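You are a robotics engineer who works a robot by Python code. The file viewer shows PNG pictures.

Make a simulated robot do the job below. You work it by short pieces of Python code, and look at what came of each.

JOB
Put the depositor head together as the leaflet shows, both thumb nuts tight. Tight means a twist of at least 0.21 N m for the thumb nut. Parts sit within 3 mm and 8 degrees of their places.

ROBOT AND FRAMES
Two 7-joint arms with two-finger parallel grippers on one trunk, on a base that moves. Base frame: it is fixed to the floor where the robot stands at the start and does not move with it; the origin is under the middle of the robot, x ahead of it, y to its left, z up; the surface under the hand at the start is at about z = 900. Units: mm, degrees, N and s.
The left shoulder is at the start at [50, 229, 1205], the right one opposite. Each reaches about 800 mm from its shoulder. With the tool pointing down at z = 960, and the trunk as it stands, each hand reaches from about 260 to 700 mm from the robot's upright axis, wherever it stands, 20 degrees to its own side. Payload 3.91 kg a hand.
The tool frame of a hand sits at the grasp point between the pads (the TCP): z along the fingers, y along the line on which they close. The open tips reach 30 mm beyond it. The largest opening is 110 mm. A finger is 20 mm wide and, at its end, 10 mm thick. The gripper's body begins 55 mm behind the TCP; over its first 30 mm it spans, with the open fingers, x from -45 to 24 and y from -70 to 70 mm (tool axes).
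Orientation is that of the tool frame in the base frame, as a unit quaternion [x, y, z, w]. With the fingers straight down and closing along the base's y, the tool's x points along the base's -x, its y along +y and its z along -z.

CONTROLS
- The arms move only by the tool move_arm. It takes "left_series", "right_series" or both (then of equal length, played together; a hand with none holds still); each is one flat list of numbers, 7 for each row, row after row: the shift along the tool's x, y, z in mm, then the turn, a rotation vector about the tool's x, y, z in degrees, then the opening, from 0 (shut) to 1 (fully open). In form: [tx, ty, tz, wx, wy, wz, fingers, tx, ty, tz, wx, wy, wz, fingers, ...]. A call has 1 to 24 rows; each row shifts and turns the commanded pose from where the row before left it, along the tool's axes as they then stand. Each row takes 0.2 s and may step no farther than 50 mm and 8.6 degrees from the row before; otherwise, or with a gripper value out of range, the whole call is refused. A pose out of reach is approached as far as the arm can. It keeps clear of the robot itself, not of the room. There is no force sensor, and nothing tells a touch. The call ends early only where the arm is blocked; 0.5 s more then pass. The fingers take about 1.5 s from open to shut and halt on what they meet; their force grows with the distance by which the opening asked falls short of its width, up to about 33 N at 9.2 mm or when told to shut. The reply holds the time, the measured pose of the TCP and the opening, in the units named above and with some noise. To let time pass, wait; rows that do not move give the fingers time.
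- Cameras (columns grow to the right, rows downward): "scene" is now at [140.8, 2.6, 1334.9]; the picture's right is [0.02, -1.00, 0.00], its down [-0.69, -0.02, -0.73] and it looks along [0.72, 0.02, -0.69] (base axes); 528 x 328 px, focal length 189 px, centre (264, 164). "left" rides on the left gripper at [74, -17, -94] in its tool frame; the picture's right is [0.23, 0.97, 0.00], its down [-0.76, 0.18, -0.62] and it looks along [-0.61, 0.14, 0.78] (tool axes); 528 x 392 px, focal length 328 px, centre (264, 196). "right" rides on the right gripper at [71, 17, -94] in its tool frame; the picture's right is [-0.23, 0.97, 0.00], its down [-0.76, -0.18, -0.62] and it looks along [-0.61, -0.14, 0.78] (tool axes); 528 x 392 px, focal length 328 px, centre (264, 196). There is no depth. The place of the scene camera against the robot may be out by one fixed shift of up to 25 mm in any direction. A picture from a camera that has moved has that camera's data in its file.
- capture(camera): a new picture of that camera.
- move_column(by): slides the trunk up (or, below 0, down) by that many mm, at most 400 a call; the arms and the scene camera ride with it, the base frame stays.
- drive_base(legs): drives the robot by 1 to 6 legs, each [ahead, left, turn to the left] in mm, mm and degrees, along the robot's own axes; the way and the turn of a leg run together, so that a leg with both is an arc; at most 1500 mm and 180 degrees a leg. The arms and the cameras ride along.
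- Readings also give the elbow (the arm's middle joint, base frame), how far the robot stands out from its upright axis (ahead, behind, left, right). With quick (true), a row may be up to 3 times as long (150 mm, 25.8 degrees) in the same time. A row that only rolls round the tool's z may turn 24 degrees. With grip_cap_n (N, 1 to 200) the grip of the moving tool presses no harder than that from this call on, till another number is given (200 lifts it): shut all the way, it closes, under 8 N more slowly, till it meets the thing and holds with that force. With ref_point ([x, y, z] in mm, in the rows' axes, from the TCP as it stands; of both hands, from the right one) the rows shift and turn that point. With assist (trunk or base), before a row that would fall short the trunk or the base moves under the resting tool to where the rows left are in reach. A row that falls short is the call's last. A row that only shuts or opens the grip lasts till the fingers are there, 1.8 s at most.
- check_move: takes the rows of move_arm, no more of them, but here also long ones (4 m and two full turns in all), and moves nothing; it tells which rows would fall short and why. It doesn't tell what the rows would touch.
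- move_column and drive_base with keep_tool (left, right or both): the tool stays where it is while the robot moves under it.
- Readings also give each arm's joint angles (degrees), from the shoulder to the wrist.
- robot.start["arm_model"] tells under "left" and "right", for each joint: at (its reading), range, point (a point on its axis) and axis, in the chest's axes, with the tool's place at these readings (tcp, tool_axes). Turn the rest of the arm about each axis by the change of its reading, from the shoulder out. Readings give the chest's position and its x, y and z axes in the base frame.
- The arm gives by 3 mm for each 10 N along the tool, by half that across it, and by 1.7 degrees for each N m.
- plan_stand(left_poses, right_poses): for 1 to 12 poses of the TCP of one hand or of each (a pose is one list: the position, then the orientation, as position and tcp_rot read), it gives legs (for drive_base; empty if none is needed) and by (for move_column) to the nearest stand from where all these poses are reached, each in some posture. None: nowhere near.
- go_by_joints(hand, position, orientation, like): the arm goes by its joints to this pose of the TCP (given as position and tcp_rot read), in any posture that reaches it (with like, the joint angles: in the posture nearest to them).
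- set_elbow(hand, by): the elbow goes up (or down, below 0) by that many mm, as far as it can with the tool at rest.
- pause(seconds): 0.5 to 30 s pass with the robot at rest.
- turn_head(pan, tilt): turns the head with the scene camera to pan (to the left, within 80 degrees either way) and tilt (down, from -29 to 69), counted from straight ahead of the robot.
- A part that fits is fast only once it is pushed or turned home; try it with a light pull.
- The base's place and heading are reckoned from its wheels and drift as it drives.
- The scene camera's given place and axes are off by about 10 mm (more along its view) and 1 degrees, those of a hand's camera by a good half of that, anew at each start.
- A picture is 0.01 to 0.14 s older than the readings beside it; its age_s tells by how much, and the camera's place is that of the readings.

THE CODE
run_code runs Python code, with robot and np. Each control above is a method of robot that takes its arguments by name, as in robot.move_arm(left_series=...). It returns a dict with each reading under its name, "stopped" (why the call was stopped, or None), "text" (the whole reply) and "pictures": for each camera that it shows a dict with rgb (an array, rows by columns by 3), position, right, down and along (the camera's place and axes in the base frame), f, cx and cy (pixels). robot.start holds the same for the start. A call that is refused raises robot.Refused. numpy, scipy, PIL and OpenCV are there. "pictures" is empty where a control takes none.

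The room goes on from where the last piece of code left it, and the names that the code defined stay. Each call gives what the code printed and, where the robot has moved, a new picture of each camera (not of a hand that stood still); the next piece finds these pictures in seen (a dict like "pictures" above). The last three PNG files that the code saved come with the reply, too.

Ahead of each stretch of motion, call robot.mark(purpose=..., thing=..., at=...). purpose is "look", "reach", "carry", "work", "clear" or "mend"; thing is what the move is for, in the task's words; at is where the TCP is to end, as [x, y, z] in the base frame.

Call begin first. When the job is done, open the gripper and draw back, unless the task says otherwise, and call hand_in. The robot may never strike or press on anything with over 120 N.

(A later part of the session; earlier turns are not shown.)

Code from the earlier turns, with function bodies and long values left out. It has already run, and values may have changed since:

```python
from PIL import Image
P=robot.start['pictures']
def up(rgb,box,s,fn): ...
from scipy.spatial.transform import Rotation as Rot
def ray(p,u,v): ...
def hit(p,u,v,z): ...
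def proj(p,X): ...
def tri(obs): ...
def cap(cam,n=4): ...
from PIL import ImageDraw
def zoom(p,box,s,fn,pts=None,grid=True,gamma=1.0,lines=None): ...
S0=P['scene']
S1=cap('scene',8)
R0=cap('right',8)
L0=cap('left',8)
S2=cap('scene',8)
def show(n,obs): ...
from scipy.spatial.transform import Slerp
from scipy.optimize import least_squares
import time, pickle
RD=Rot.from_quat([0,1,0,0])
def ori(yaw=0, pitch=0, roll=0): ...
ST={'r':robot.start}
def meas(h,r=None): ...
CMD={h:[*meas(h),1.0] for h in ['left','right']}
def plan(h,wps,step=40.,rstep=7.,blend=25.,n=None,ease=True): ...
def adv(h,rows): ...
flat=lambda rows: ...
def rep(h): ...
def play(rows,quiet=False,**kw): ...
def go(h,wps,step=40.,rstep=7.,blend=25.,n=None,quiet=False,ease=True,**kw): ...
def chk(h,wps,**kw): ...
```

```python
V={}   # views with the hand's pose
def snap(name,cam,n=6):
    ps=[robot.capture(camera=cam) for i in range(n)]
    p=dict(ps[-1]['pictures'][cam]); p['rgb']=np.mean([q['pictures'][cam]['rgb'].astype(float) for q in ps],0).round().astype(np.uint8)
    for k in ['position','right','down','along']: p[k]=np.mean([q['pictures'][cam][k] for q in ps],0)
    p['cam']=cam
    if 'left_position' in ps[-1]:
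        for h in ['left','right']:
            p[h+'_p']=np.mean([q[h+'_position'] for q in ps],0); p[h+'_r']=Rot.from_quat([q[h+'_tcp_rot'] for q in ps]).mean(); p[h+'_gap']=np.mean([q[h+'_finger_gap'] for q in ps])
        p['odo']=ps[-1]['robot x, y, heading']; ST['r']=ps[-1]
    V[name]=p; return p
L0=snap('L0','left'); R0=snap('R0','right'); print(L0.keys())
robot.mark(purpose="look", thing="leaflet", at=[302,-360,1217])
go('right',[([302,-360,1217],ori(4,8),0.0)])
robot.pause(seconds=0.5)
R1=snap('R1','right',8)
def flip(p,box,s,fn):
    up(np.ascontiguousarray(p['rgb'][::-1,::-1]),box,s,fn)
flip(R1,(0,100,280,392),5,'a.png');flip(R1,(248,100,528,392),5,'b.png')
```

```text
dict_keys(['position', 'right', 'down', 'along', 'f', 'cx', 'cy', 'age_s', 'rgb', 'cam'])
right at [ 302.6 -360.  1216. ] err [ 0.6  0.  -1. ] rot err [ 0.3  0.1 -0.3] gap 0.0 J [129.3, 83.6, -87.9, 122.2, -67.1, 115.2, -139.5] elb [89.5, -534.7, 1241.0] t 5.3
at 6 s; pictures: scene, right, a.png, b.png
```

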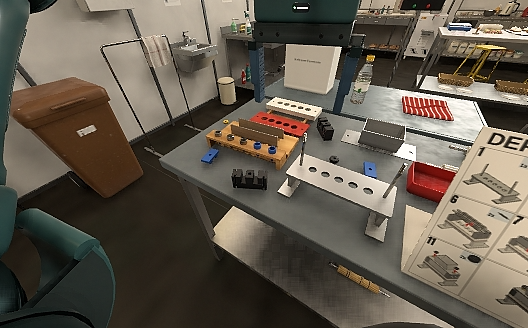

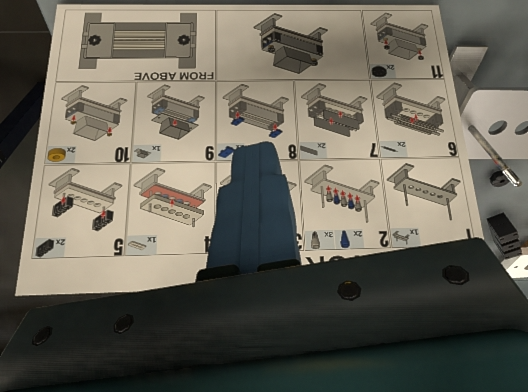

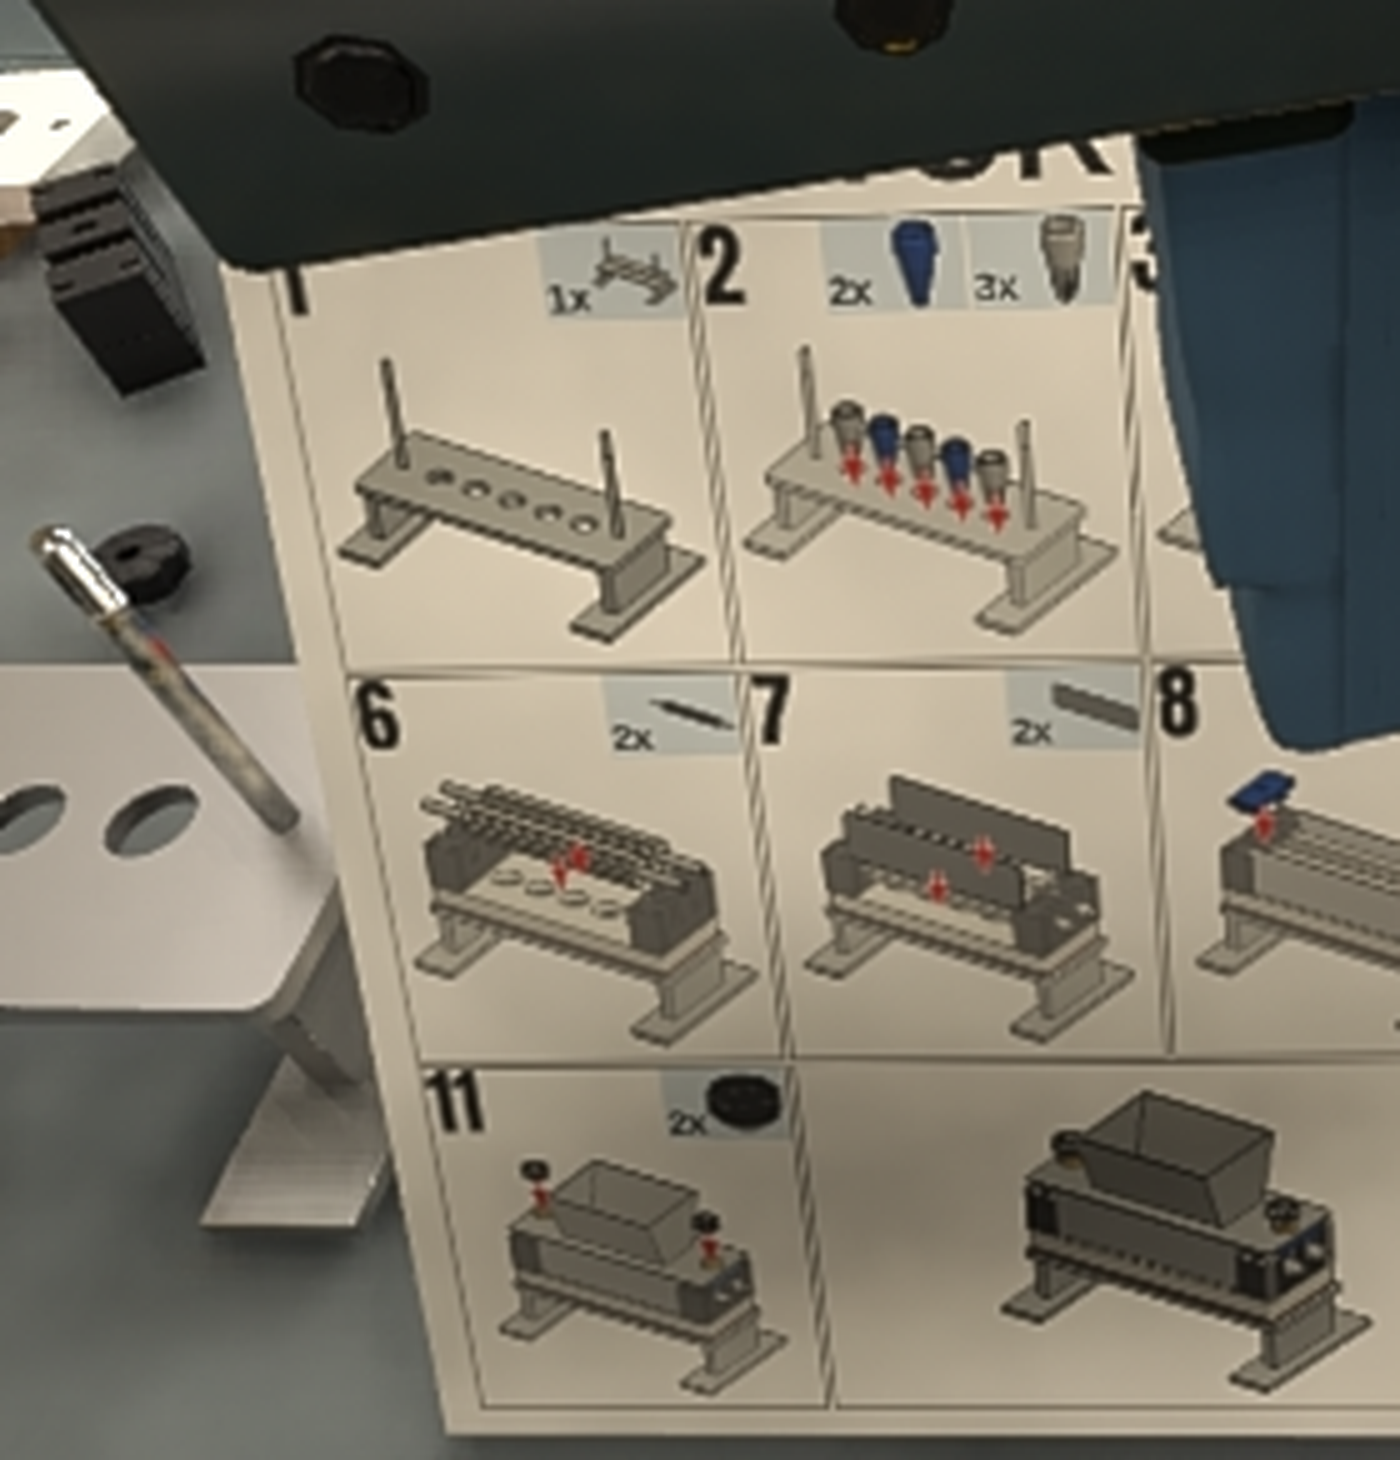

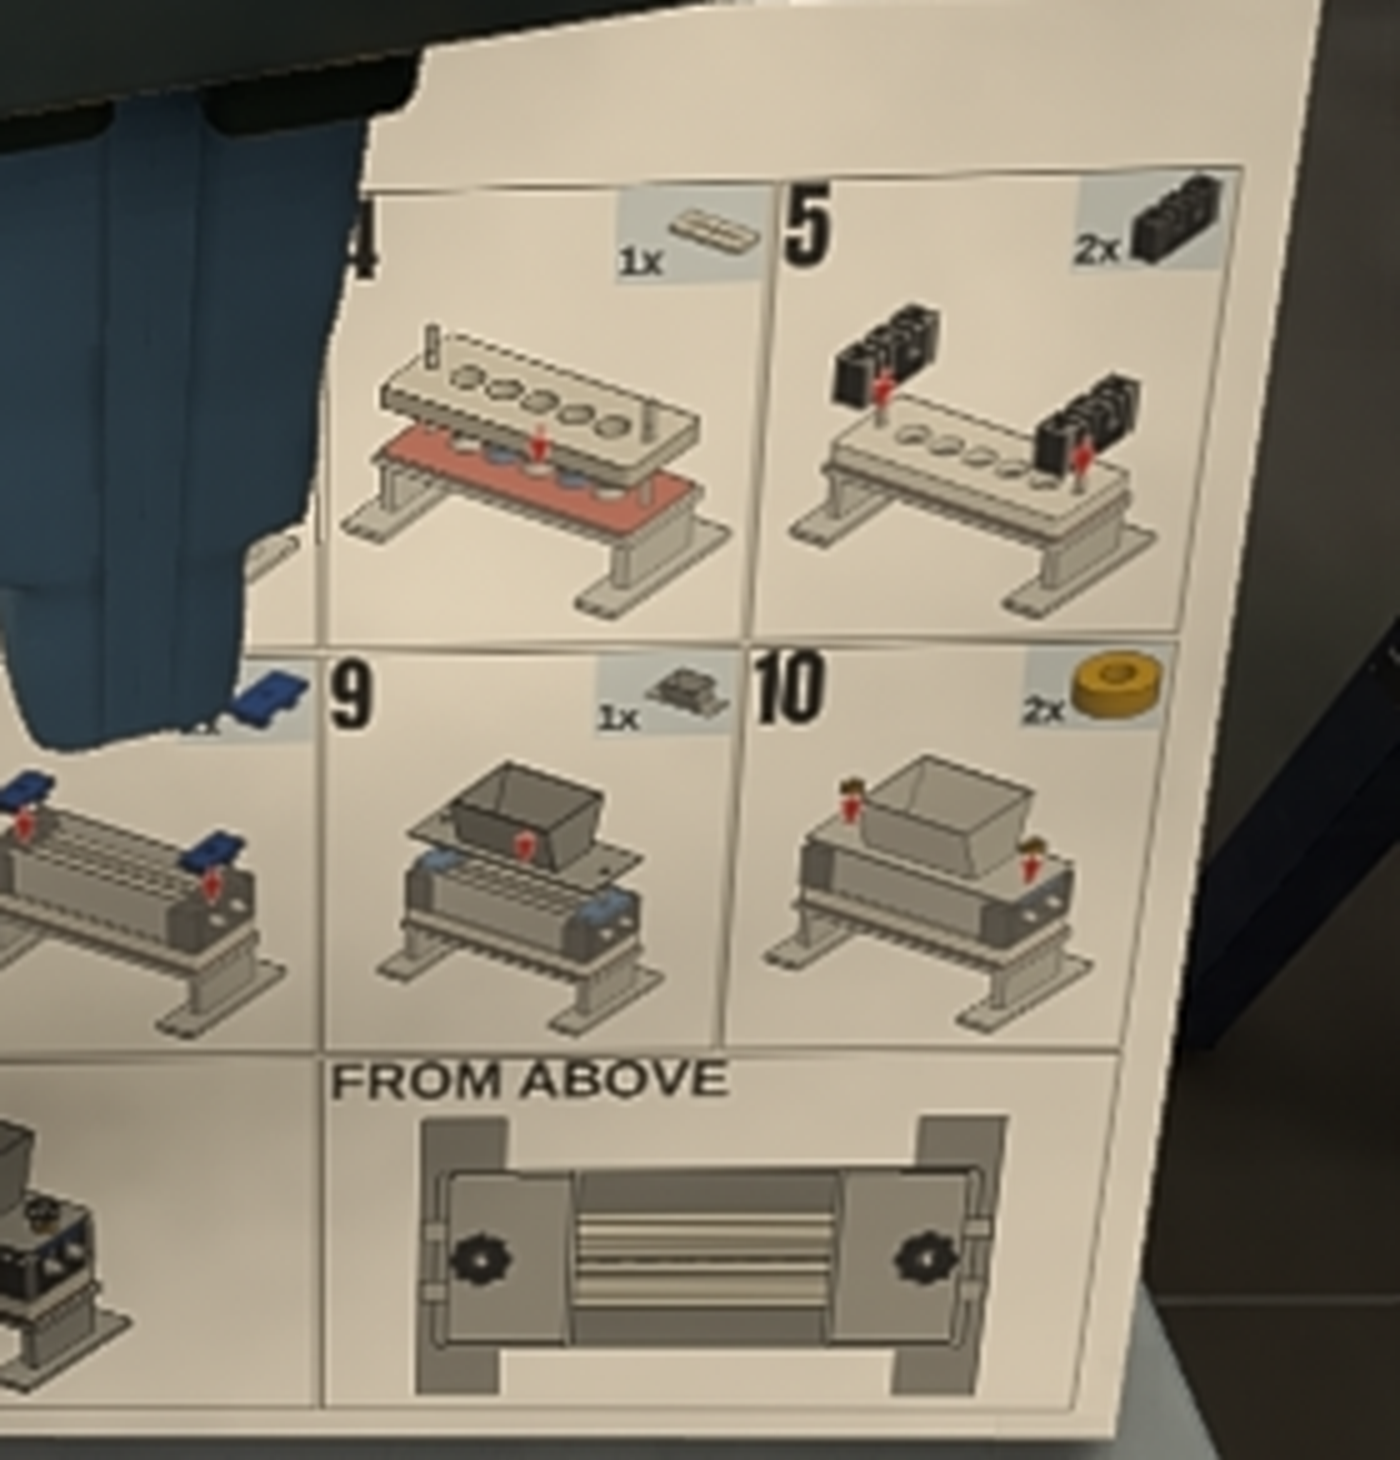

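```python
robot.mark(purpose="look", thing="rollers behind the leaflet", at=[520,-350,1310])
go('right',[([400,-360,1300],ori(0,12),0.0),([520,-350,1310],ori(-4,12),0.0)],blend=50)
R2=snap('R2','right',8)
zoom(R2,(0,0,528,290),3,'a.png')
```

```text
right at [ 519.7 -350.2 1310.1] err [-0.3 -0.2  0.1] rot err [-0.   0.2 -0. ] gap 0.0 J [128.0, 45.1, -97.4, 66.2, -78.3, 107.9, -154.5] elb [236.7, -434.7, 1347.2] t 7.7
at 8 s; pictures: scene, right, a.png
```

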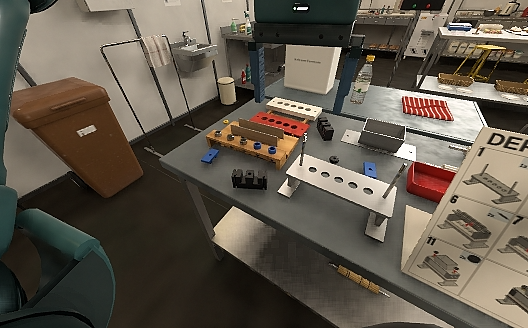

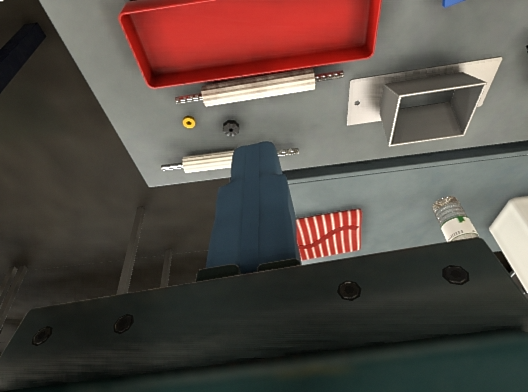

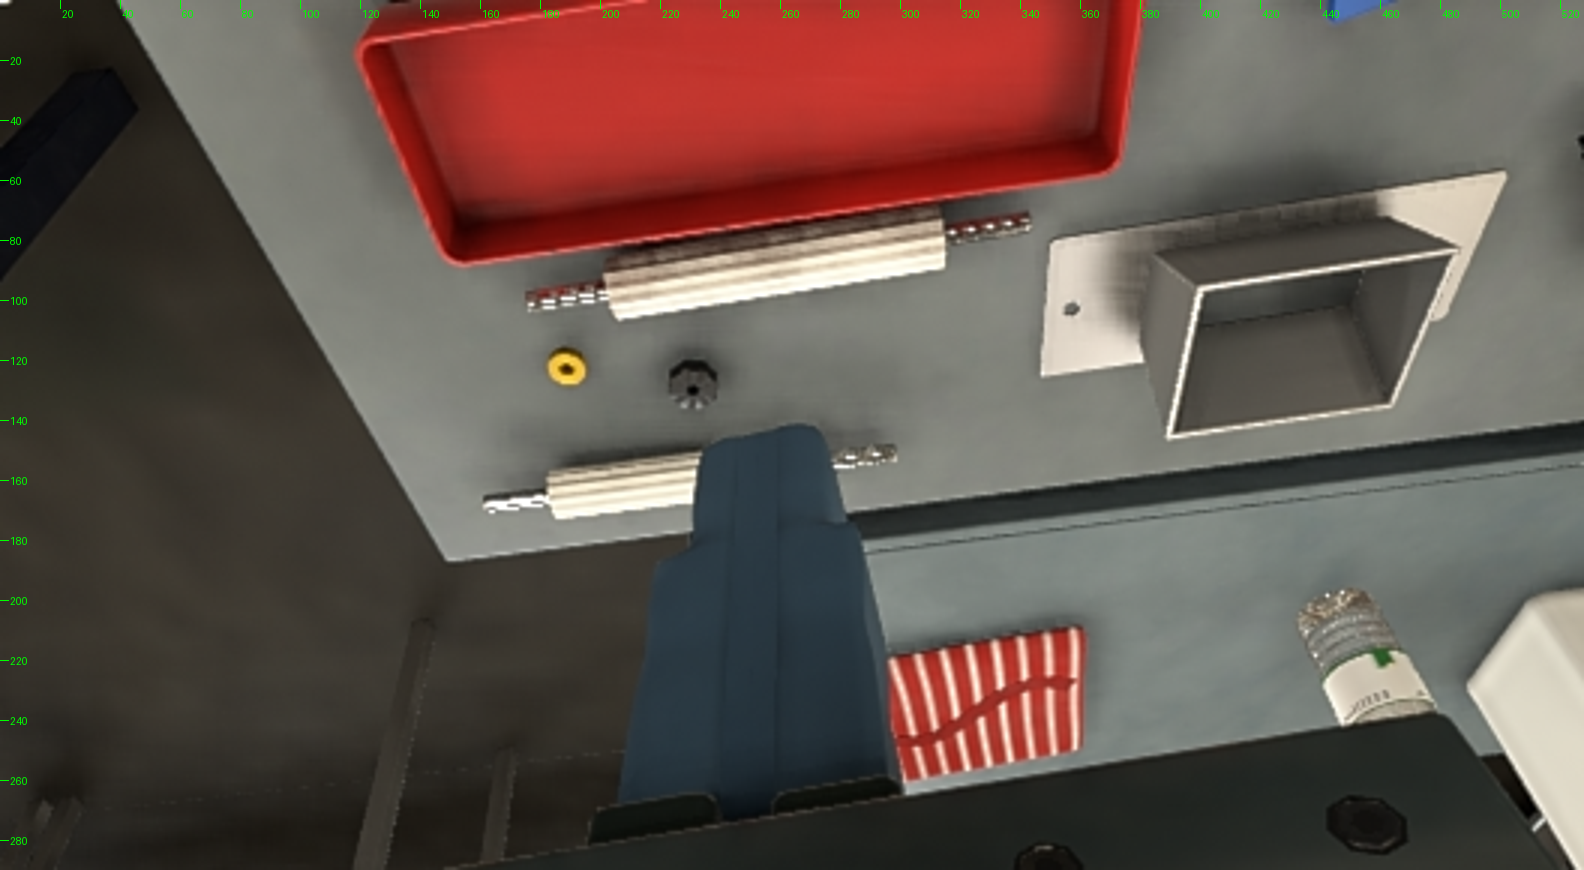

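```python
for n,u,v,z in [('roller1 a',175.5,100,915),('roller1 b',343.5,74,915),('roller2 a',161,168,915),('roller2 b',298.5,151,915),('yellow',188.8,123,908),('nut',231,130,915),('hop holeR',357.2,103,903),('hop c1',350,80,903),('hop c2',502,57,903),('hop c3',347,125.5,903),('table FR',149,187,900),('table far edge',520,142,900),('table r edge',41,0,900),('tray c',151,87,940),('tray c2',372,56,940)]:
    print(n,hit(R2,u,v,z))
for nm,pose in [('white',[900,200,950,*ori(-12,0).as_quat()]),('hopper',[820,-130,960,*ori(-12,0).as_quat()])]:
    print(nm,robot.plan_stand(left_poses=[[float(x) for x in pose]])['text'])
print(robot.plan_stand(right_poses=[[800,-500,930,*[float(x) for x in ori(-12,0).as_quat()]]])['text'])
zoom(S0,(130,180,430,328),4,'a.png',gamma=0.6)
zoom(S2,(0,130,528,328),2.6,'b.png',gamma=0.55)
```

```text
roller1 a [ 696.3 -537.4  915. ]
roller1 b [ 737.6 -267.   915. ]
roller2 a [ 827.2 -640.6  915. ]
roller2 b [ 873.8 -369.2  915. ]
yellow [ 749.8 -541.2  908. ]
nut [ 783.5 -474.1  915. ]
hop holeR [ 808.6 -248.5  903. ]
hop c1 [ 759.5 -256.4  903. ]
hop c2 [796.  -20.9 903. ]
hop c3 [ 852.5 -270.8  903. ]
table FR [ 882.9 -705.3  900. ]
table far edge [1013.4   63.1  900. ]
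table r edge [ 513.3 -635.9  900. ]
tray c [ 650.7 -549.7  940. ]
tray c2 [ 706.2 -227.9  940. ]
white legs: None
by: None
hopper legs: [[75.0, 75.0, 0.0], [0.0, 0.0, -90.0]]
by: 0.0
legs: None
by: None
at 8 s; pictures: scene, a.png, b.png
```

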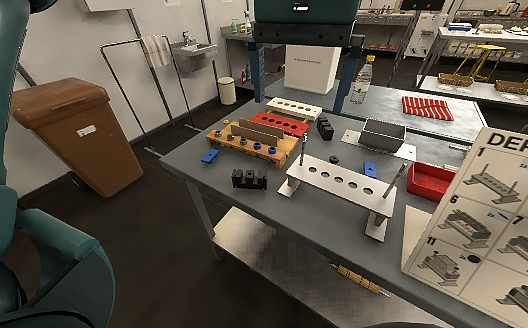

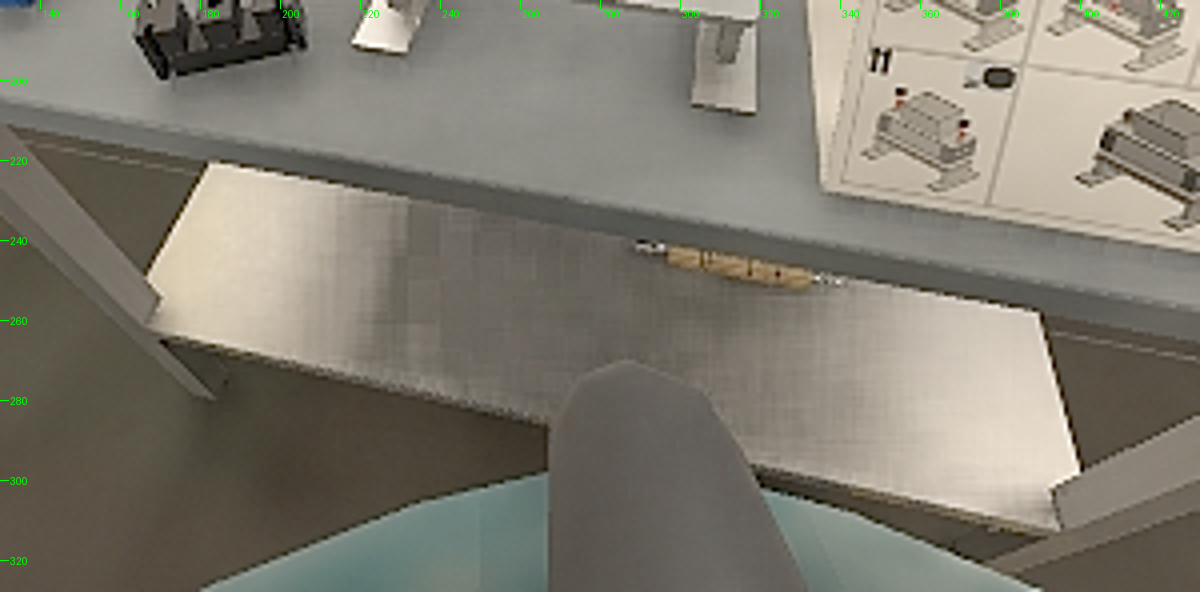

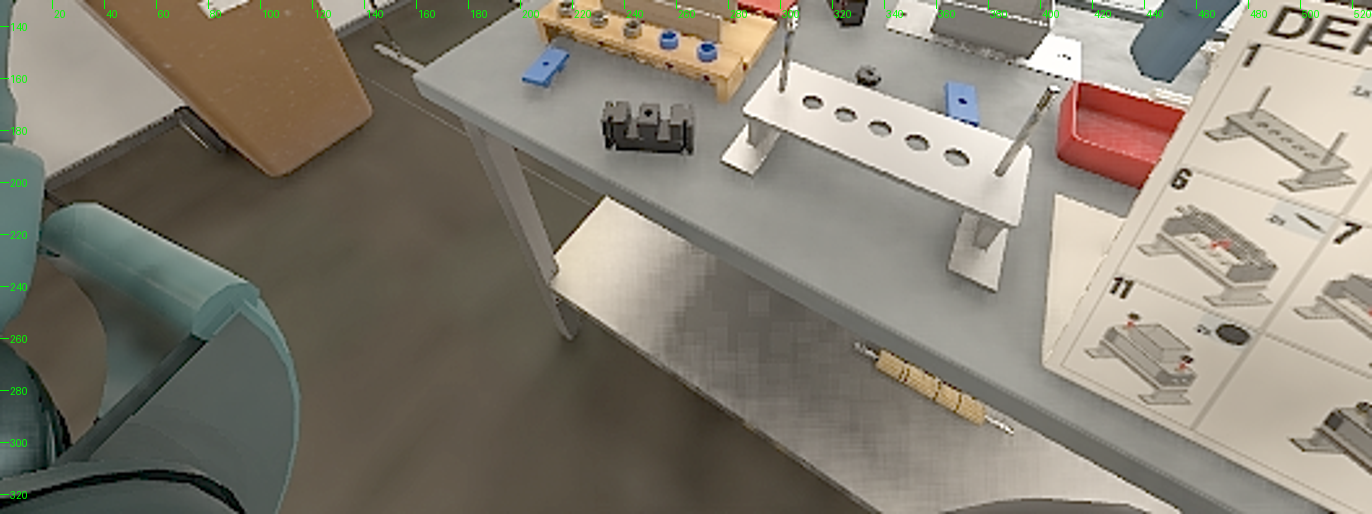

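```python
AM=robot.start['arm_model']
def fk(h,q,full=False):
    m=AM[h]; T=np.eye(4); pts=[]
    for i in range(7):
        a=np.array(m['axis'][i]);a/=np.linalg.norm(a);p=np.array(m['point'][i])
        pts.append(T[:3,:3]@p+T[:3,3])
        R=Rot.from_rotvec(a*np.radians(q[i]-m['at'][i])).as_matrix()
        M=np.eye(4);M[:3,:3]=R;M[:3,3]=p-R@p;T=T@M
    pos=T[:3,:3]@np.array(m['tcp'])+T[:3,3]; R=Rot.from_matrix(T[:3,:3]@np.array(m['tool_axes']).T)
    return (pos,R,np.array(pts)) if full else (pos,R)
r=ST['r']
p,R,pts=fk('right',r['right_joint angles'],True); print(p+r['chest position'],R.as_quat(),r['right_position'],r['right_tcp_rot'],r['chest position'])
print(r['stands out'])
for h in AM:
    pt=np.array(AM[h]['point']); print(np.linalg.norm(pt[3]-pt[1]),np.linalg.norm(pt[5]-pt[3]))
Q=lambda r:[float(x) for x in r.as_quat()]
for x,y in [(700,229),(750,229),(800,229),(850,229),(900,229),(850,0),(900,0),(950,0),(-900,229),(-1200,229),(-1500,229),(0,1200)]:
    print(x,y,robot.plan_stand(left_poses=[[x,y,980,*Q(ori(-10))]])['text'].replace('\n',' '))
```

```text
[ 520.7 -349.4 1308.9] [ 0.   1.  -0.   0.1] [519.7, -350.2, 1310.1] [0.035, 0.994, -0.004, 0.103] [0.3, 0.0, 1204.7]
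[553.0, 295.0, 436.0, 497.0]
310.6077912738185 300.67247961860426
310.63956605686917 300.6615871706926
700 229 legs: [[75.0, 75.0, 0.0], [0.0, 0.0, -30.0]] by: 0.0
750 229 legs: [[75.0, 75.0, 0.0], [0.0, 0.0, -60.0]] by: 0.0
800 229 legs: [[75.0, 150.0, 0.0], [0.0, 0.0, -60.0]] by: 0.0
850 229 legs: [[75.0, 75.0, 0.0], [0.0, 0.0, -60.0]] by: 0.0
900 229 legs: [[150.0, 525.0, 0.0], [0.0, 0.0, -90.0]] by: 0.0
850 0 legs: [[75.0, 75.0, 0.0], [0.0, 0.0, -90.0]] by: 0.0
900 0 legs: None by: None
950 0 legs: None by: None
-900 229 legs: [[-525.0, 75.0, 0.0]] by: 0.0
-1200 229 legs: [[-825.0, 150.0, 0.0]] by: 0.0
-1500 229 legs: [[-1125.0, 0.0, 0.0]] by: 0.0
0 1200 legs: [[0.0, 525.0, 0.0]] by: 0.0
at 8 s; pictures: scene
```

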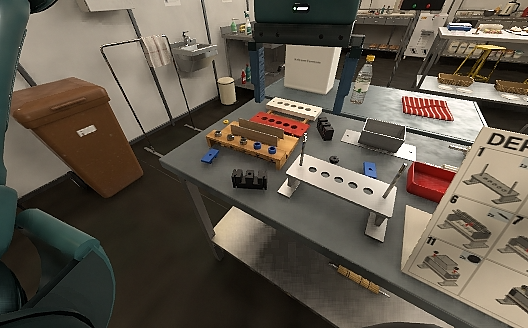

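```python
robot.mark(purpose="clear", thing="right hand back from the leaflet", at=[325,-115,1220])
wp=[([380,-220,1300],ori(12,16),0.0),([325,-115,1220],ori(22,18),0.0)]
chk('right',wp,blend=60)
go('right',wp,blend=60)
R3=snap('R3','right',8)
zoom(R3,(0,0,528,260),3,'a.png')
```

```text
every row is in reach
right at [ 324.9 -116.2 1219.3] err [-0.1 -1.2 -0.7] rot err [-0.2  0.1  0.3] gap 0.0 J [129.5, 44.4, -88.0, 126.9, -65.3, 88.0, -117.4] elb [230.4, -431.4, 1356.0] t 10.3
at 10 s; pictures: scene, right, a.png
```

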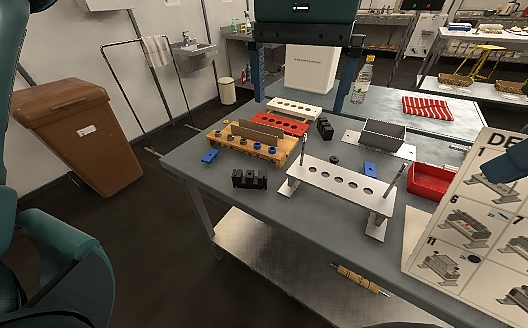

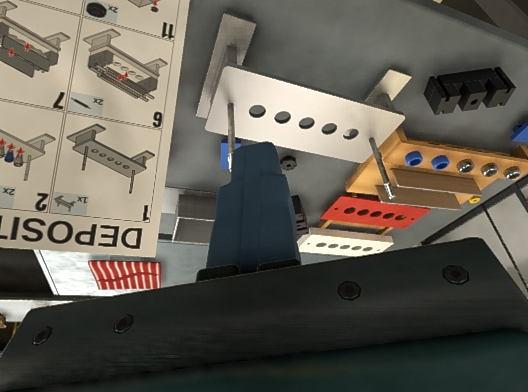

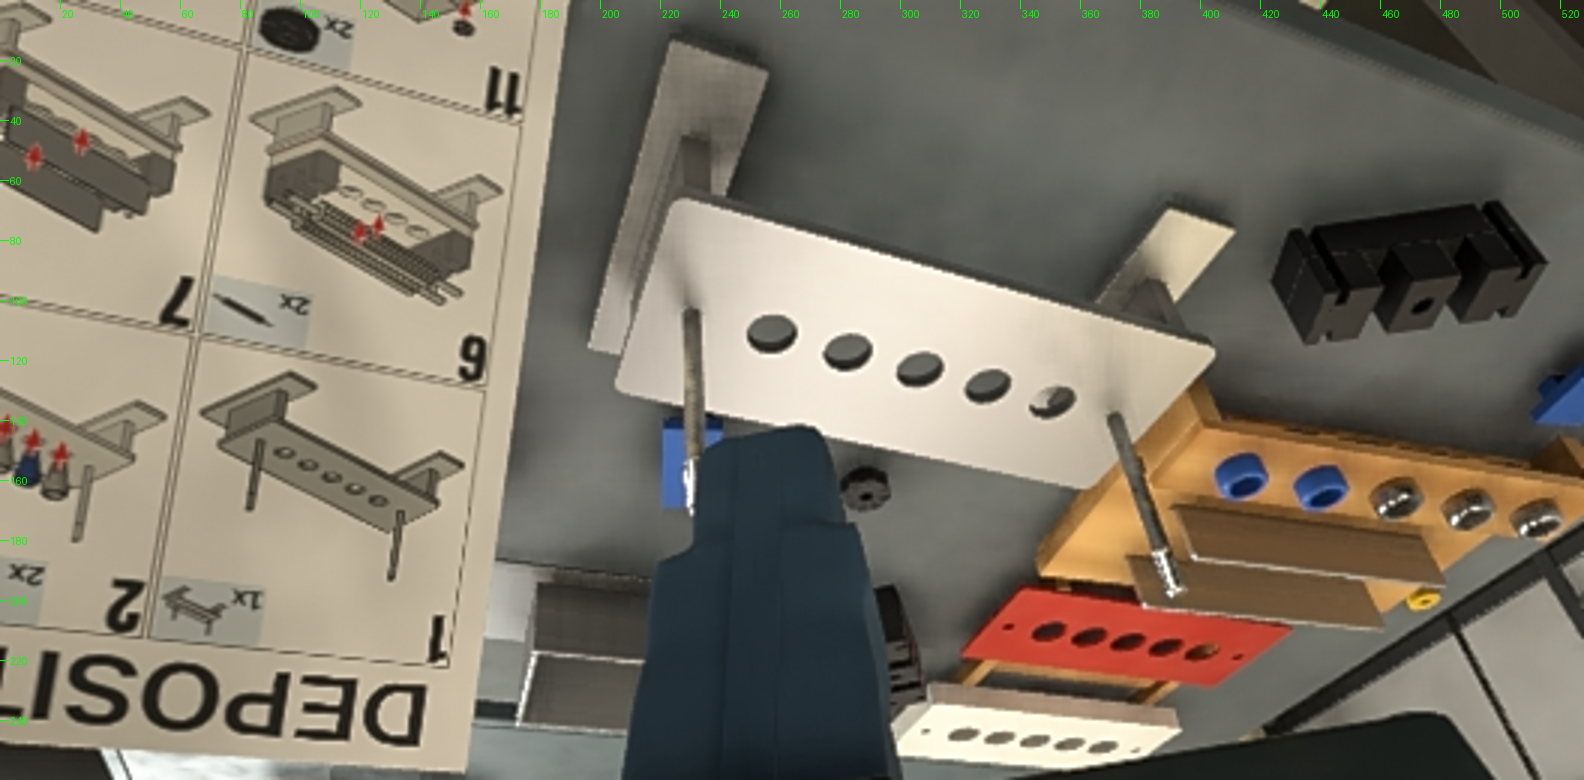

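```python
from scipy.ndimage import map_coordinates, gaussian_filter
for n,p in [('S0',S0),('S1',S1),('S2',S2)]: p['cam']='scene'; V[n]=p
for p in V.values(): p['stand']=0
STAND=[0]
def ell(p,u,v,r0,lo=0.55,hi=1.5,sign=None,n=48):
    # rim of a round feature by the strongest radial edge; returns the ellipse
    im=p['rgb'].astype(float)
    c=np.array([u,v],float); th=np.linspace(0,2*np.pi,n,endpoint=False); D=np.c_[np.cos(th),np.sin(th)]; rr=np.full(n,float(r0))
    for it in range(3):
        pts=[]
        for d,r in zip(D,rr):
            s=np.arange(r*lo,r*hi,0.1) if it==0 else np.arange(max(r-1.5,0.5),r+1.5,0.1)
            xy=c+s[:,None]*d-0.5
            pr=np.stack([map_coordinates(im[...,k],[xy[:,1],xy[:,0]],order=3,mode='nearest',prefilter=False) for k in range(3)],1)
            g=np.gradient(pr,axis=0); m=np.linalg.norm(g,axis=1) if sign is None else sign*g.sum(1)
            pts.append(c+s[np.argmax(m)]*d)
        pts=np.array(pts)
        def res(x):
            q=(pts-x[:2])@np.array([[x[2],x[3]],[x[3],x[4]]]); return (np.linalg.norm(q,axis=1)-1)*r0
        x=least_squares(res,[*c,1/r0,0,1/r0],loss='cauchy',f_scale=0.25).x
        c=x[:2]; A=np.array([[x[2],x[3]],[x[3],x[4]]]); rr=1/np.linalg.norm(D@A,axis=1)
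    return c,1/np.linalg.eigvalsh(A),np.median(np.abs(res(x)))
OBS={}
def ob(v,n,u,w,s=0.7): OBS[(v,n)]=(u,w,s)
def obe(v,n,u,w,r,sign=None,s=0.3,**k):
    c,ax,e=ell(V[v],u,w,r,sign=sign,**k); print(v,n,np.round(c,2).tolist(),np.round(ax,2).tolist(),round(e,2)); ob(v,n,c[0],c[1],s)
for v,L,r in [('L0',{1:(87.5,70.7),3:(153.3,97),4:(183.2,109),5:(212,120.6)},9),('R0',{1:(324.8,160.5),2:(351.8,159.4)},7.5),('R3',{1:(257.3,111.3),2:(282.6,117.5),3:(306.6,123.3),4:(329.3,128.8),5:(350.6,134)},6.8),
   ('S2',{5:(312.8,169.2),4:(325.4,174),3:(338.6,179.2),2:(353,184.8),1:(368.2,190.5)},3.6),('S0',{5:(246.8,160.3),4:(259,162.2),3:(271.8,163.8),2:(284.6,165.8),1:(297.8,167.5)},3.4),('S1',{1:(156.2,205.3),2:(140,211.8),3:(122.4,218.8)},4.3),('R1',{1:(497.7,127.8)},8)]:
    for k,(u,w) in L.items(): obe(v,'h%d'%k,u,w,r,sign=1)
for v,n,u,w in [('L0','nut1',169.3,176),('R0','nut1',381.3,212.8),('R3','nut1',289.3,165.3),('R1','nut1',502.2,181.2),
 ('L0','sLtop',234,183),('R0','sLtop',505,205.5),('R3','sLtop',391,196.5),('S2','sLtop',305.6,133),('S0','sLtop',230,128.2),
 ('R0','sRtop',306.5,213),('S2','sRtop',405.6,164.5),('S0','sRtop',317.6,138.3),('R1','sRtop',518.8,184.3),('S1','sRtop',157,168.5),
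 ('L0','fLl',287.3,68),('R0','fLl',482.4,81.5),('R3','fLl',412,77.5),('S2','fLl',277.6,191),('S0','fLl',217.8,191),
 ('L0','fLr',259,54),('R0','fLr',452.2,82),('R3','fLr',389.7,69.5),('S2','fLr',289.6,197),('S0','fLr',231.8,193),
 ('R0','fRl',303.2,88),('R3','fRl',256.3,24.5),('S2','fRl',365,233.5),('S0','fRl',303,206),('S1','fRl',181.8,238),('R1','fRl',487.8,47.5),
 ('R0','fRr',273,89),('R3','fRr',223.7,14),('S2','fRr',383.6,242),('S0','fRr',319,208),('S1','fRr',197.8,231),('R1','fRr',456.3,47.5),
 ('L0','cap1',450.2,154.8),('S2','cap1',210,154.4),('S0','cap1',134.2,171.8),
 ('R0','cap2',317.3,217.1),('S2','cap2',370.4,168.8),('S0','cap2',298.2,147.8),('S1','cap2',153.6,183),
 ('L0','eb1',356.3,97.5),('S2','eb1',249.4,173.3),('R3','eb1',474.2,101.8),('S0','eb1',184,180.6),
 ('R2','hopR',357.2,103),('S2','hopR',409.4,151.4),('S1','hopR',177.6,147.5),
 ('R2','hopC2',502,57),('S2','hopC2',341,140.6),('S0','hopC2',270,128),('S1','hopC2',110,176.7),
 ('L0','n1',306.6,176.5),('R3','n1',414.5,160.8),('S2','n1',272.2,148.2),('S0','n1',203.5,149.2),
 ('L0','n2',341.7,186.7),('R3','n2',441.2,164.3),('S2','n2',257.6,143.8),('S0','n2',187,148),
 ('L0','n3',375.3,196.3),('R3','n3',466.6,167.7),('S2','n3',243.3,139.7),('R3','n5',513.5,174.8),('S2','n5',217.8,132.2),('S0','n5',138.5,145),
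 ('R3','gask',376,214),('S2','gask',278.8,122.2),('S0','gask',207.2,121.3),
 ('R3','white',345.3,247.2),('S2','white',293.4,105.6),('S0','white',219,102.2),('R3','yel1',475,200.5),('S2','yel1',225.6,121.3),('S0','yel1',147.2,131),
 ('R0','leafBL',242.5,54.5),('S1','leafBL',221,236.7),('S0','leafBL',335.3,227.5),('R1','leafBL',438.5,5),
 ('S1','leafTL',172,114),('S0','leafTL',361.8,94.3),('R3','leafTL',155,257),
 ('S1','leafTR',320.7,79),('R1','leafTR',15.5,294),('S1','leafBR',339,173),('R1','leafBR',56.5,4.5),
 ]: ob(v,n,u,w)
CAL={c:np.zeros(6) for c in ['left','right','scene']}; SH={0:np.zeros(3)}; PT={}; CAL['shift']=np.zeros(3)
def cal(p,C=None,S=None):
    C=C or CAL; S=S or SH
    if isinstance(p,str): p=V[p]
    x=C[p['cam']]; R=np.array([p['right'],p['down'],p['along']]).T
    u,_,vt=np.linalg.svd(R); R=u@vt
    pos=p['position']+R@x[:3]; R=R@Rot.from_rotvec(x[3:],degrees=True).as_matrix()
    if p['cam']=='scene': pos=pos+Rot.from_euler('z',p.get('head',0),degrees=True).apply(C['shift'])
    s=S.get(p['stand'],np.zeros(3)); Z=Rot.from_euler('z',s[2],degrees=True).as_matrix(); c=np.array([512,-7,0.])
    pos=Z@(pos-c)+c+[s[0],s[1],0]; R=Z@R
    q=dict(p); q.update(position=pos,right=R[:,0],down=R[:,1],along=R[:,2]); return q
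ZP={'fLl':(904,3),'fLr':(904,3),'fRl':(904,3),'fRr':(904,3),'hopR':(903,3),'hopC2':(903,3),'yel1':(908,3),'leafBL':(903,4),'leafBR':(903,4)}
EXTRA=[]
def BA(verbose=True):
    names=sorted({n for v,n in OBS}); views=sorted({v for v,n in OBS})
    for n in names:
        if n not in PT:
            o=[(cal(v),*OBS[(v,m)][:2]) for v,m in OBS if m==n]
            PT[n]=tri(o)[0] if len(o)>1 else hit(o[0][0],o[0][1],o[0][2],ZP.get(n,(930,))[0])
    st=sorted({V[v]['stand'] for v in views}-{0})
    for s in st: SH.setdefault(s,np.zeros(3))
    x0=np.r_[CAL['left'],CAL['right'],CAL['scene'],CAL['shift'],np.ravel([SH[s] for s in st]),np.zeros(6*len(views)),np.ravel([PT[n] for n in names])]
    keys=list(OBS); byv={v:[k for k in keys if k[0]==v] for v in views}
    def un(x):
        C={'left':x[:6],'right':x[6:12],'scene':x[12:18],'shift':x[18:21]}; i=21
        S={0:np.zeros(3)}
        for s in st: S[s]=x[i:i+3]; i+=3
        E=x[i:i+6*len(views)].reshape(-1,6); i+=6*len(views)
        return C,S,E,dict(zip(names,x[i:].reshape(-1,3)))
    def res(x,det=False):
        C,S,E,Pn=un(x); out=[];D={}
        for v,e in zip(views,E):
            c=V[v]['cam']; q=cal(V[v],{**C,c:C[c]+e},S); o=np.array([OBS[k] for k in byv[v]])
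            d=proj(q,np.array([Pn[k[1]] for k in byv[v]]))-o[:,:2]
            if det: D.update(zip(byv[v],d))
            d=(d/o[:,2:]).ravel(); out.append(np.sign(d)*np.sqrt(8*(np.sqrt(1+d*d/4)-1)))
        if det: return D
        out+= [C['left']/[4,4,4,.7,.7,.7],C['right']/[4,4,4,.7,.7,.7],C['scene']/[8,8,12,1,1,1],C['shift']/12,(E/[.15,.15,.15,.04,.04,.04]).ravel()]
        out+= [S[s]/[30,30,3] for s in st]
        out.append([(Pn[n][2]-z)/s for n,(z,s) in ZP.items() if n in Pn])
        out.append(np.ravel([(Pn[n]-PT[n])/300 for n in names]))
        for f in EXTRA: out.append(np.ravel(f(Pn,C)))
        return np.concatenate(out)
    sol=least_squares(res,x0,x_scale='jac',max_nfev=25); C,S,E,Pn=un(sol.x)
    CAL.update({k:v.copy() for k,v in C.items()}); SH.update({k:v.copy() for k,v in S.items()}); PT.update({k:v.copy() for k,v in Pn.items()})
    sd=np.sqrt(np.diag(np.linalg.pinv(sol.jac.T@sol.jac))); Cs,Ss,_,Ps=un(sd); D=res(sol.x,True)
    with np.printoptions(precision=2):
        for k in C: print(k,C[k],'+-',Cs[k])
        for s in st: print('stand',s,S[s],'+-',Ss[s])
    print('rms',np.sqrt(np.mean(np.array(list(D.values()))**2)),'bad:',[(k,np.round(d,1).tolist()) for k,d in D.items() if np.linalg.norm(d)>2.5*OBS[k][2]])
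    if verbose:
        for n in names: print(n,PT[n],'+-',Ps[n])
def flatbase(Pn,C):
    H=np.array([Pn['h%d'%k] for k in range(1,6)])
    return np.r_[np.ravel(H[:-2]-2*H[1:-1]+H[2:])/0.05,(H[0,2]-H[4,2])/0.1,(Pn['sLtop'][2]-Pn['sRtop'][2])/0.1,((Pn['sLtop']+Pn['sRtop'])/2-H[2])[:2]/0.1,np.cross(Pn['sLtop']-Pn['sRtop'],H[4]-H[0])[2]/144/0.1,np.diff([Pn[k][2] for k in ['fLl','fLr','fRl','fRr']])/0.2]
EXTRA.append(flatbase)
t=time.time();BA();print(time.time()-t)
```

```text
L0 h1 [87.39, 71.1] [11.96, 8.51] 0.08
L0 h3 [152.87, 97.18] [10.47, 8.35] 0.1
L0 h4 [183.17, 109.28] [9.9, 8.18] 0.08
L0 h5 [211.99, 120.78] [9.28, 8.1] 0.09
R0 h1 [324.86, 160.52] [8.32, 6.72] 0.02
R0 h2 [351.71, 159.61] [8.45, 6.56] 0.09
R3 h1 [257.34, 111.34] [8.41, 6.47] 0.07
R3 h2 [282.73, 117.45] [8.19, 6.11] 0.09
R3 h3 [306.72, 123.26] [8.05, 5.63] 0.09
R3 h4 [329.36, 128.79] [7.89, 5.31] 0.07
R3 h5 [350.77, 134.08] [7.95, 4.95] 0.12
S2 h5 [312.75, 169.53] [4.04, 2.58] 0.02
S2 h4 [325.33, 174.39] [4.28, 2.7] 0.11
S2 h3 [338.78, 179.59] [4.56, 2.78] 0.1
S2 h2 [353.01, 185.03] [4.83, 2.92] 0.11
S2 h1 [368.16, 190.89] [5.15, 3.0] 0.08
S0 h5 [246.65, 160.62] [3.75, 2.52] 0.1
S0 h4 [259.06, 162.46] [3.94, 2.55] 0.08
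S0 h3 [271.7, 164.14] [3.84, 2.75] 0.09
S0 h2 [284.71, 165.93] [3.96, 2.89] 0.09
S0 h1 [297.85, 167.73] [4.15, 2.76] 0.07
S1 h1 [156.38, 205.56] [5.15, 3.06] 0.04
S1 h2 [139.93, 212.04] [5.64, 3.14] 0.09
S1 h3 [122.44, 219.02] [6.15, 3.17] 0.1
R1 h1 [497.73, 127.7] [10.42, 5.57] 0.09
left [-1.95  5.67  2.28 -1.14  0.27 -0.3 ] +- [2.26 2.35 1.6  0.31 0.25 0.18]
right [  1.44  -2.19 -12.32   0.02   0.84   0.2 ] +- [1.89 1.79 1.39 0.19 0.19 0.11]
scene [-2.75  0.77 10.11 -0.05 -0.36  0.67] +- [1.8  5.39 4.64 0.18 0.19 0.12]
shift [-12.03   5.03  -4.86] +- [1.62 2.   7.05]
rms 0.315633642072397 bad: []
cap1 [522.  413.5 920.3] +- [4.  5.2 5.5]
cap2 [639.7 -91.  919.7] +- [5.7 2.4 5. ]
eb1 [464.3 235.4 946.5] +- [2.  2.5 2.5]
fLl [463.1 151.3 905.9] +- [1.7 2.  1.2]
fLr [455.  112.4 905.9] +- [1.6 2.  1.2]
fRl [417.9 -80.4 905.8] +- [1.5 1.9 1.2]
fRr [ 410.8 -119.4  905.8] +- [1.5 1.9 1.2]
gask [811.  262.5 919.8] +- [9.4 5.6 5.9]
h1 [500.2 -69.5 962.1] +- [1.4 2.  1.3]
h2 [507.  -34.2 962.1] +- [1.4 2.  1.3]
h3 [513.8   1.  962.1] +- [1.4 2.  1.3]
h4 [520.6  36.2 962.1] +- [1.5 2.  1.3]
h5 [527.4  71.5 962.1] +- [1.5 2.  1.3]
hopC2 [796.9   3.6 898.9] +- [2.7 2.7 2. ]
hopR [ 809.9 -231.6  899.3] +- [3.1 2.5 2.3]
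leafBL [ 360.3 -149.6  900.4] +- [1.5 1.9 1.9]
leafBR [ 288.2 -565.7  901.5] +- [2.  3.1 3.4]
leafTL [ 512.2 -177.4 1159.6] +- [4.8 2.2 2.4]
leafTR [ 433.6 -589.2 1161.8] +- [6.7 7.5 4.2]
n1 [584.5 211.3 955.5] +- [2.9 2.7 2.8]
n2 [589.7 265.5 955.5] +- [3.2 3.1 3.1]
n3 [596.1 321.7 953.7] +- [3.6 3.8 3.5]
n5 [602.2 423.8 958.3] +- [5.2 6.2 4.2]
nut1 [660.9  17.7 914.6] +- [2.5 2.4 2.1]
sLtop [ 534.1  106.6 1065.8] +- [1.6 2.  1.3]
sRtop [ 493.5 -104.6 1065.9] +- [1.4 2.  1.3]
white [950.8 238.2 936.9] +- [13.2  6.   6.5]
yel1 [757.6 492.  908.4] +- [5.4 5.3 2.7]
2.265761613845825
at 10 s; pictures: none, as the robot has not moved
```

```python
def ik(h,pos,R,stand,q0=None,tries=6,zc=1204.5,seed=0):
    Z=Rot.from_euler('z',-stand[2],degrees=True); p=Z.apply(np.array(pos,float)-[stand[0],stand[1],zc]); Rt=Z*R
    lim=np.array(AM[h]['range']); rng=np.random.default_rng(seed); out=[]
    for k in range(tries):
        q=np.array(q0 if q0 is not None else AM[h]['at'],float)+(0 if k==0 else rng.normal(0,45,7)); q=np.clip(q,lim[:,0]+1,lim[:,1]-1); qs=q.copy()
        def f(q):
            a,b=fk(h,q); return np.r_[a-p,(b*Rt.inv()).as_rotvec()*200,0.3*((q-lim.mean(1))/np.diff(lim,axis=1)[:,0]*2)**3]
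        s=least_squares(f,q,bounds=(lim[:,0],lim[:,1]),max_nfev=60); e=np.linalg.norm(s.fun[:6])
        out.append((e,s.x))
        if e<0.5: break
    e,q=min(out,key=lambda a:a[0]); pts=fk(h,q,True)[2]
    return e,q,Z.inv().apply(pts[3])+[stand[0],stand[1],zc]
A=(72,85,-35)
for n,p,y in [('n1',[584,211,975],84),('n5',[602,424,975],84),('gask',[811,262,940],80),('gask up',[800,255,1050],80),('h1',[500,-70,995],79),('h5',[527,71,995],79),('h5 up',[527,71,1130],79)]:
    print(n,*ik('left',p,ori(y),A))
print(ik('right',CMD['right'][0],CMD['right'][1],A),ik('left',CMD['left'][0],CMD['left'][1],A))
def leg(to,frm=None):
    x,y,hd=frm if frm is not None else ST['r']['robot x, y, heading']
    d=Rot.from_euler('z',-hd,degrees=True).apply([to[0]-x,to[1]-y,0])[:2]; th=np.radians(to[2]-hd)
    if abs(th)>1e-3:
        a=np.sin(th)/th;b=(1-np.cos(th))/th; d=np.linalg.solve([[a,-b],[b,a]],d)
    return [float(d[0]),float(d[1]),float(to[2]-hd)]
print(leg(A))
```

```text
n1 0.001919693678120456 [ 58.6  87.1 -65.4 119.1 -94.7  84.7 -29.1] [ 448.4  477.8 1194.1]
n5 0.0018081742219115031 [ 84.1 112.8 -93.6 105.2 -90.1  80.7 -68.6] [ 329.9  542.3 1213.8]
gask 0.002200351747669192 [ 81.   60.5 -90.6  48.9 -87.8  80.7 -76.8] [ 530.9  360.5 1177.7]
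gask up 0.0036699714832776277 [ 99.8  63.5 -99.2  56.2 -86.1  92.1 -72.6] [ 524.7  375.4 1227.9]
h1 0.00010768783302682122 [  96.9   34.4 -102.1  104.5  -86.5   80.7    3.1] [ 552.9  222.2 1232.4]
h5 0.00021797949888939912 [ 92.5  62.8 -96.8 121.8 -91.5  85.5  -7. ] [ 527.8  370.7 1209. ]
h5 up 0.00022520323601153263 [ 118.7   60.2 -101.3  117.5  -71.1   95.8   -9.2] [ 517.4  369.3 1283.2]
(np.float64(0.009287197444670938), array([ 108.9,   26.6,  -68.5,  117.8,  -71.8,   93.3, -140. ]), array([ 130.8, -385. , 1303.9])) (np.float64(0.0003534288084361452), array([134.9,  58.7, -88.7, 128.9, -46. , 104.5, -68.4]), array([ 493.4,  379.9, 1330.6]))
[41.48515358293338, 105.1468236153603, -35.1]
at 10 s; pictures: none, as the robot has not moved
```

```python
robot.mark(purpose="reach", thing="nozzles (stand within reach)", at=[402,108,1229])
r=robot.drive_base(legs=[leg(A)],keep_tool='both'); ST['r']=r; print(r['text'])
r=robot.turn_head(pan=42,tilt=48); ST['r']=r
def resync():
    for h in CMD: CMD[h][:2]=meas(h)
resync()
STAND[0]=1
_snap=snap
def snap(name,cam,n=6):
    p=_snap(name,cam,n); p['stand']=STAND[0]; p['head']=ST['r']['robot x, y, heading'][2]
    if cam!='scene': p['cmd']=list(CMD[cam]); p['meas']=meas(cam)
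    return p
L1=snap('L1','left');R4=snap('R4','right');S3=snap('S3','scene')
```

```text
time: 15.8
left_position: [406.0, 109.5, 1230.2]
left_tcp_rot: [0.003, 1.0, -0.001, 0.003]
left_finger_gap: 109.8
left_joint angles: [143.1, 58.7, -98.3, 129.0, -45.3, 101.3, -71.7]
left_elbow: [487.0, 389.0, 1347.1]
right_position: [326.3, -115.2, 1220.1]
right_tcp_rot: [-0.179, 0.972, 0.031, 0.152]
right_finger_gap: 0.0
right_joint angles: [122.2, 29.6, -83.2, 117.4, -64.5, 81.4, -145.0]
right_elbow: [90.1, -370.9, 1356.7]
trunk travel left (down, up): [-426.0, 77.0]
robot x, y, heading: [72.2, 90.5, -35.9]
stands out: [376.0, 295.0, 545.0, 424.0]
chest position: [72.2, 90.3, 1205.5]
chest axes: [[0.811, -0.585, -0.0002], [0.585, 0.811, -0.0001], [0.0002, 0.0, 1.0]]
head pan, tilt: [21.9, 42.0]
at 17 s; pictures: scene, left
```

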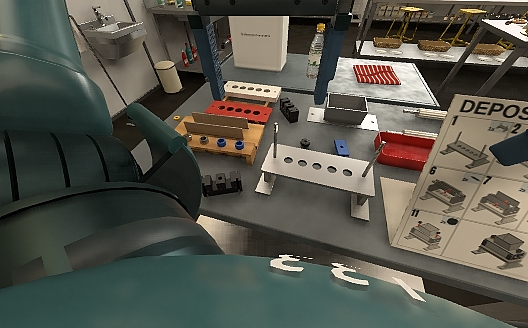

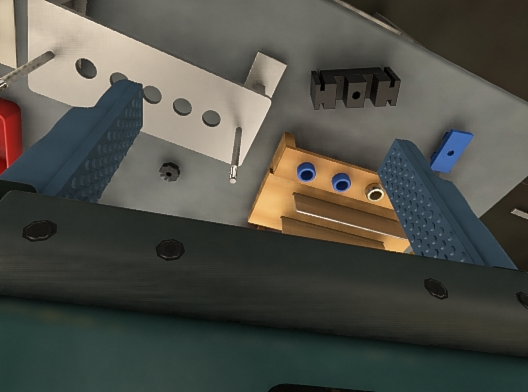

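```python
robot.mark(purpose="reach", thing="steel nozzle", at=[596,322,975])
wp=[([520,250,1190],ori(55),0.6),([596,305,1100],ori(85),0.42)]
chk('left',wp,blend=60)
go('left',wp,blend=60,rstep=8)
L2=snap('L2','left');R5=snap('R5','right');S4=snap('S4','scene')
zoom(L2,(100,0,480,260),4,'a.png')
zoom(R5,(340,100,528,260),7,'b.png',gamma=0.7)
zoom(S4,(120,0,340,180),6,'c.png',gamma=0.7)
```

```text
left hand would fall short: row 8, 9, 10 (row 8: joint 1, 6 at its end (1 is at the shoulder); short by 20.0 mm and 6.0 degrees; another posture of the arm reaches the last pose; with assist the robot looks for a place from which the rows are in reach)
left at [ 498.4  220.4 1196.3] err [-97.6 -84.6  96.3] rot err [ -0.   -0.2 -40.7] gap 69.6 J [167.1, 84.2, -129.3, 126.5, -60.8, 115.5, -53.4] elb [444.8, 481.9, 1245.8] t 18.9
at 19 s; pictures: scene, left, a.png, b.png, c.png
```

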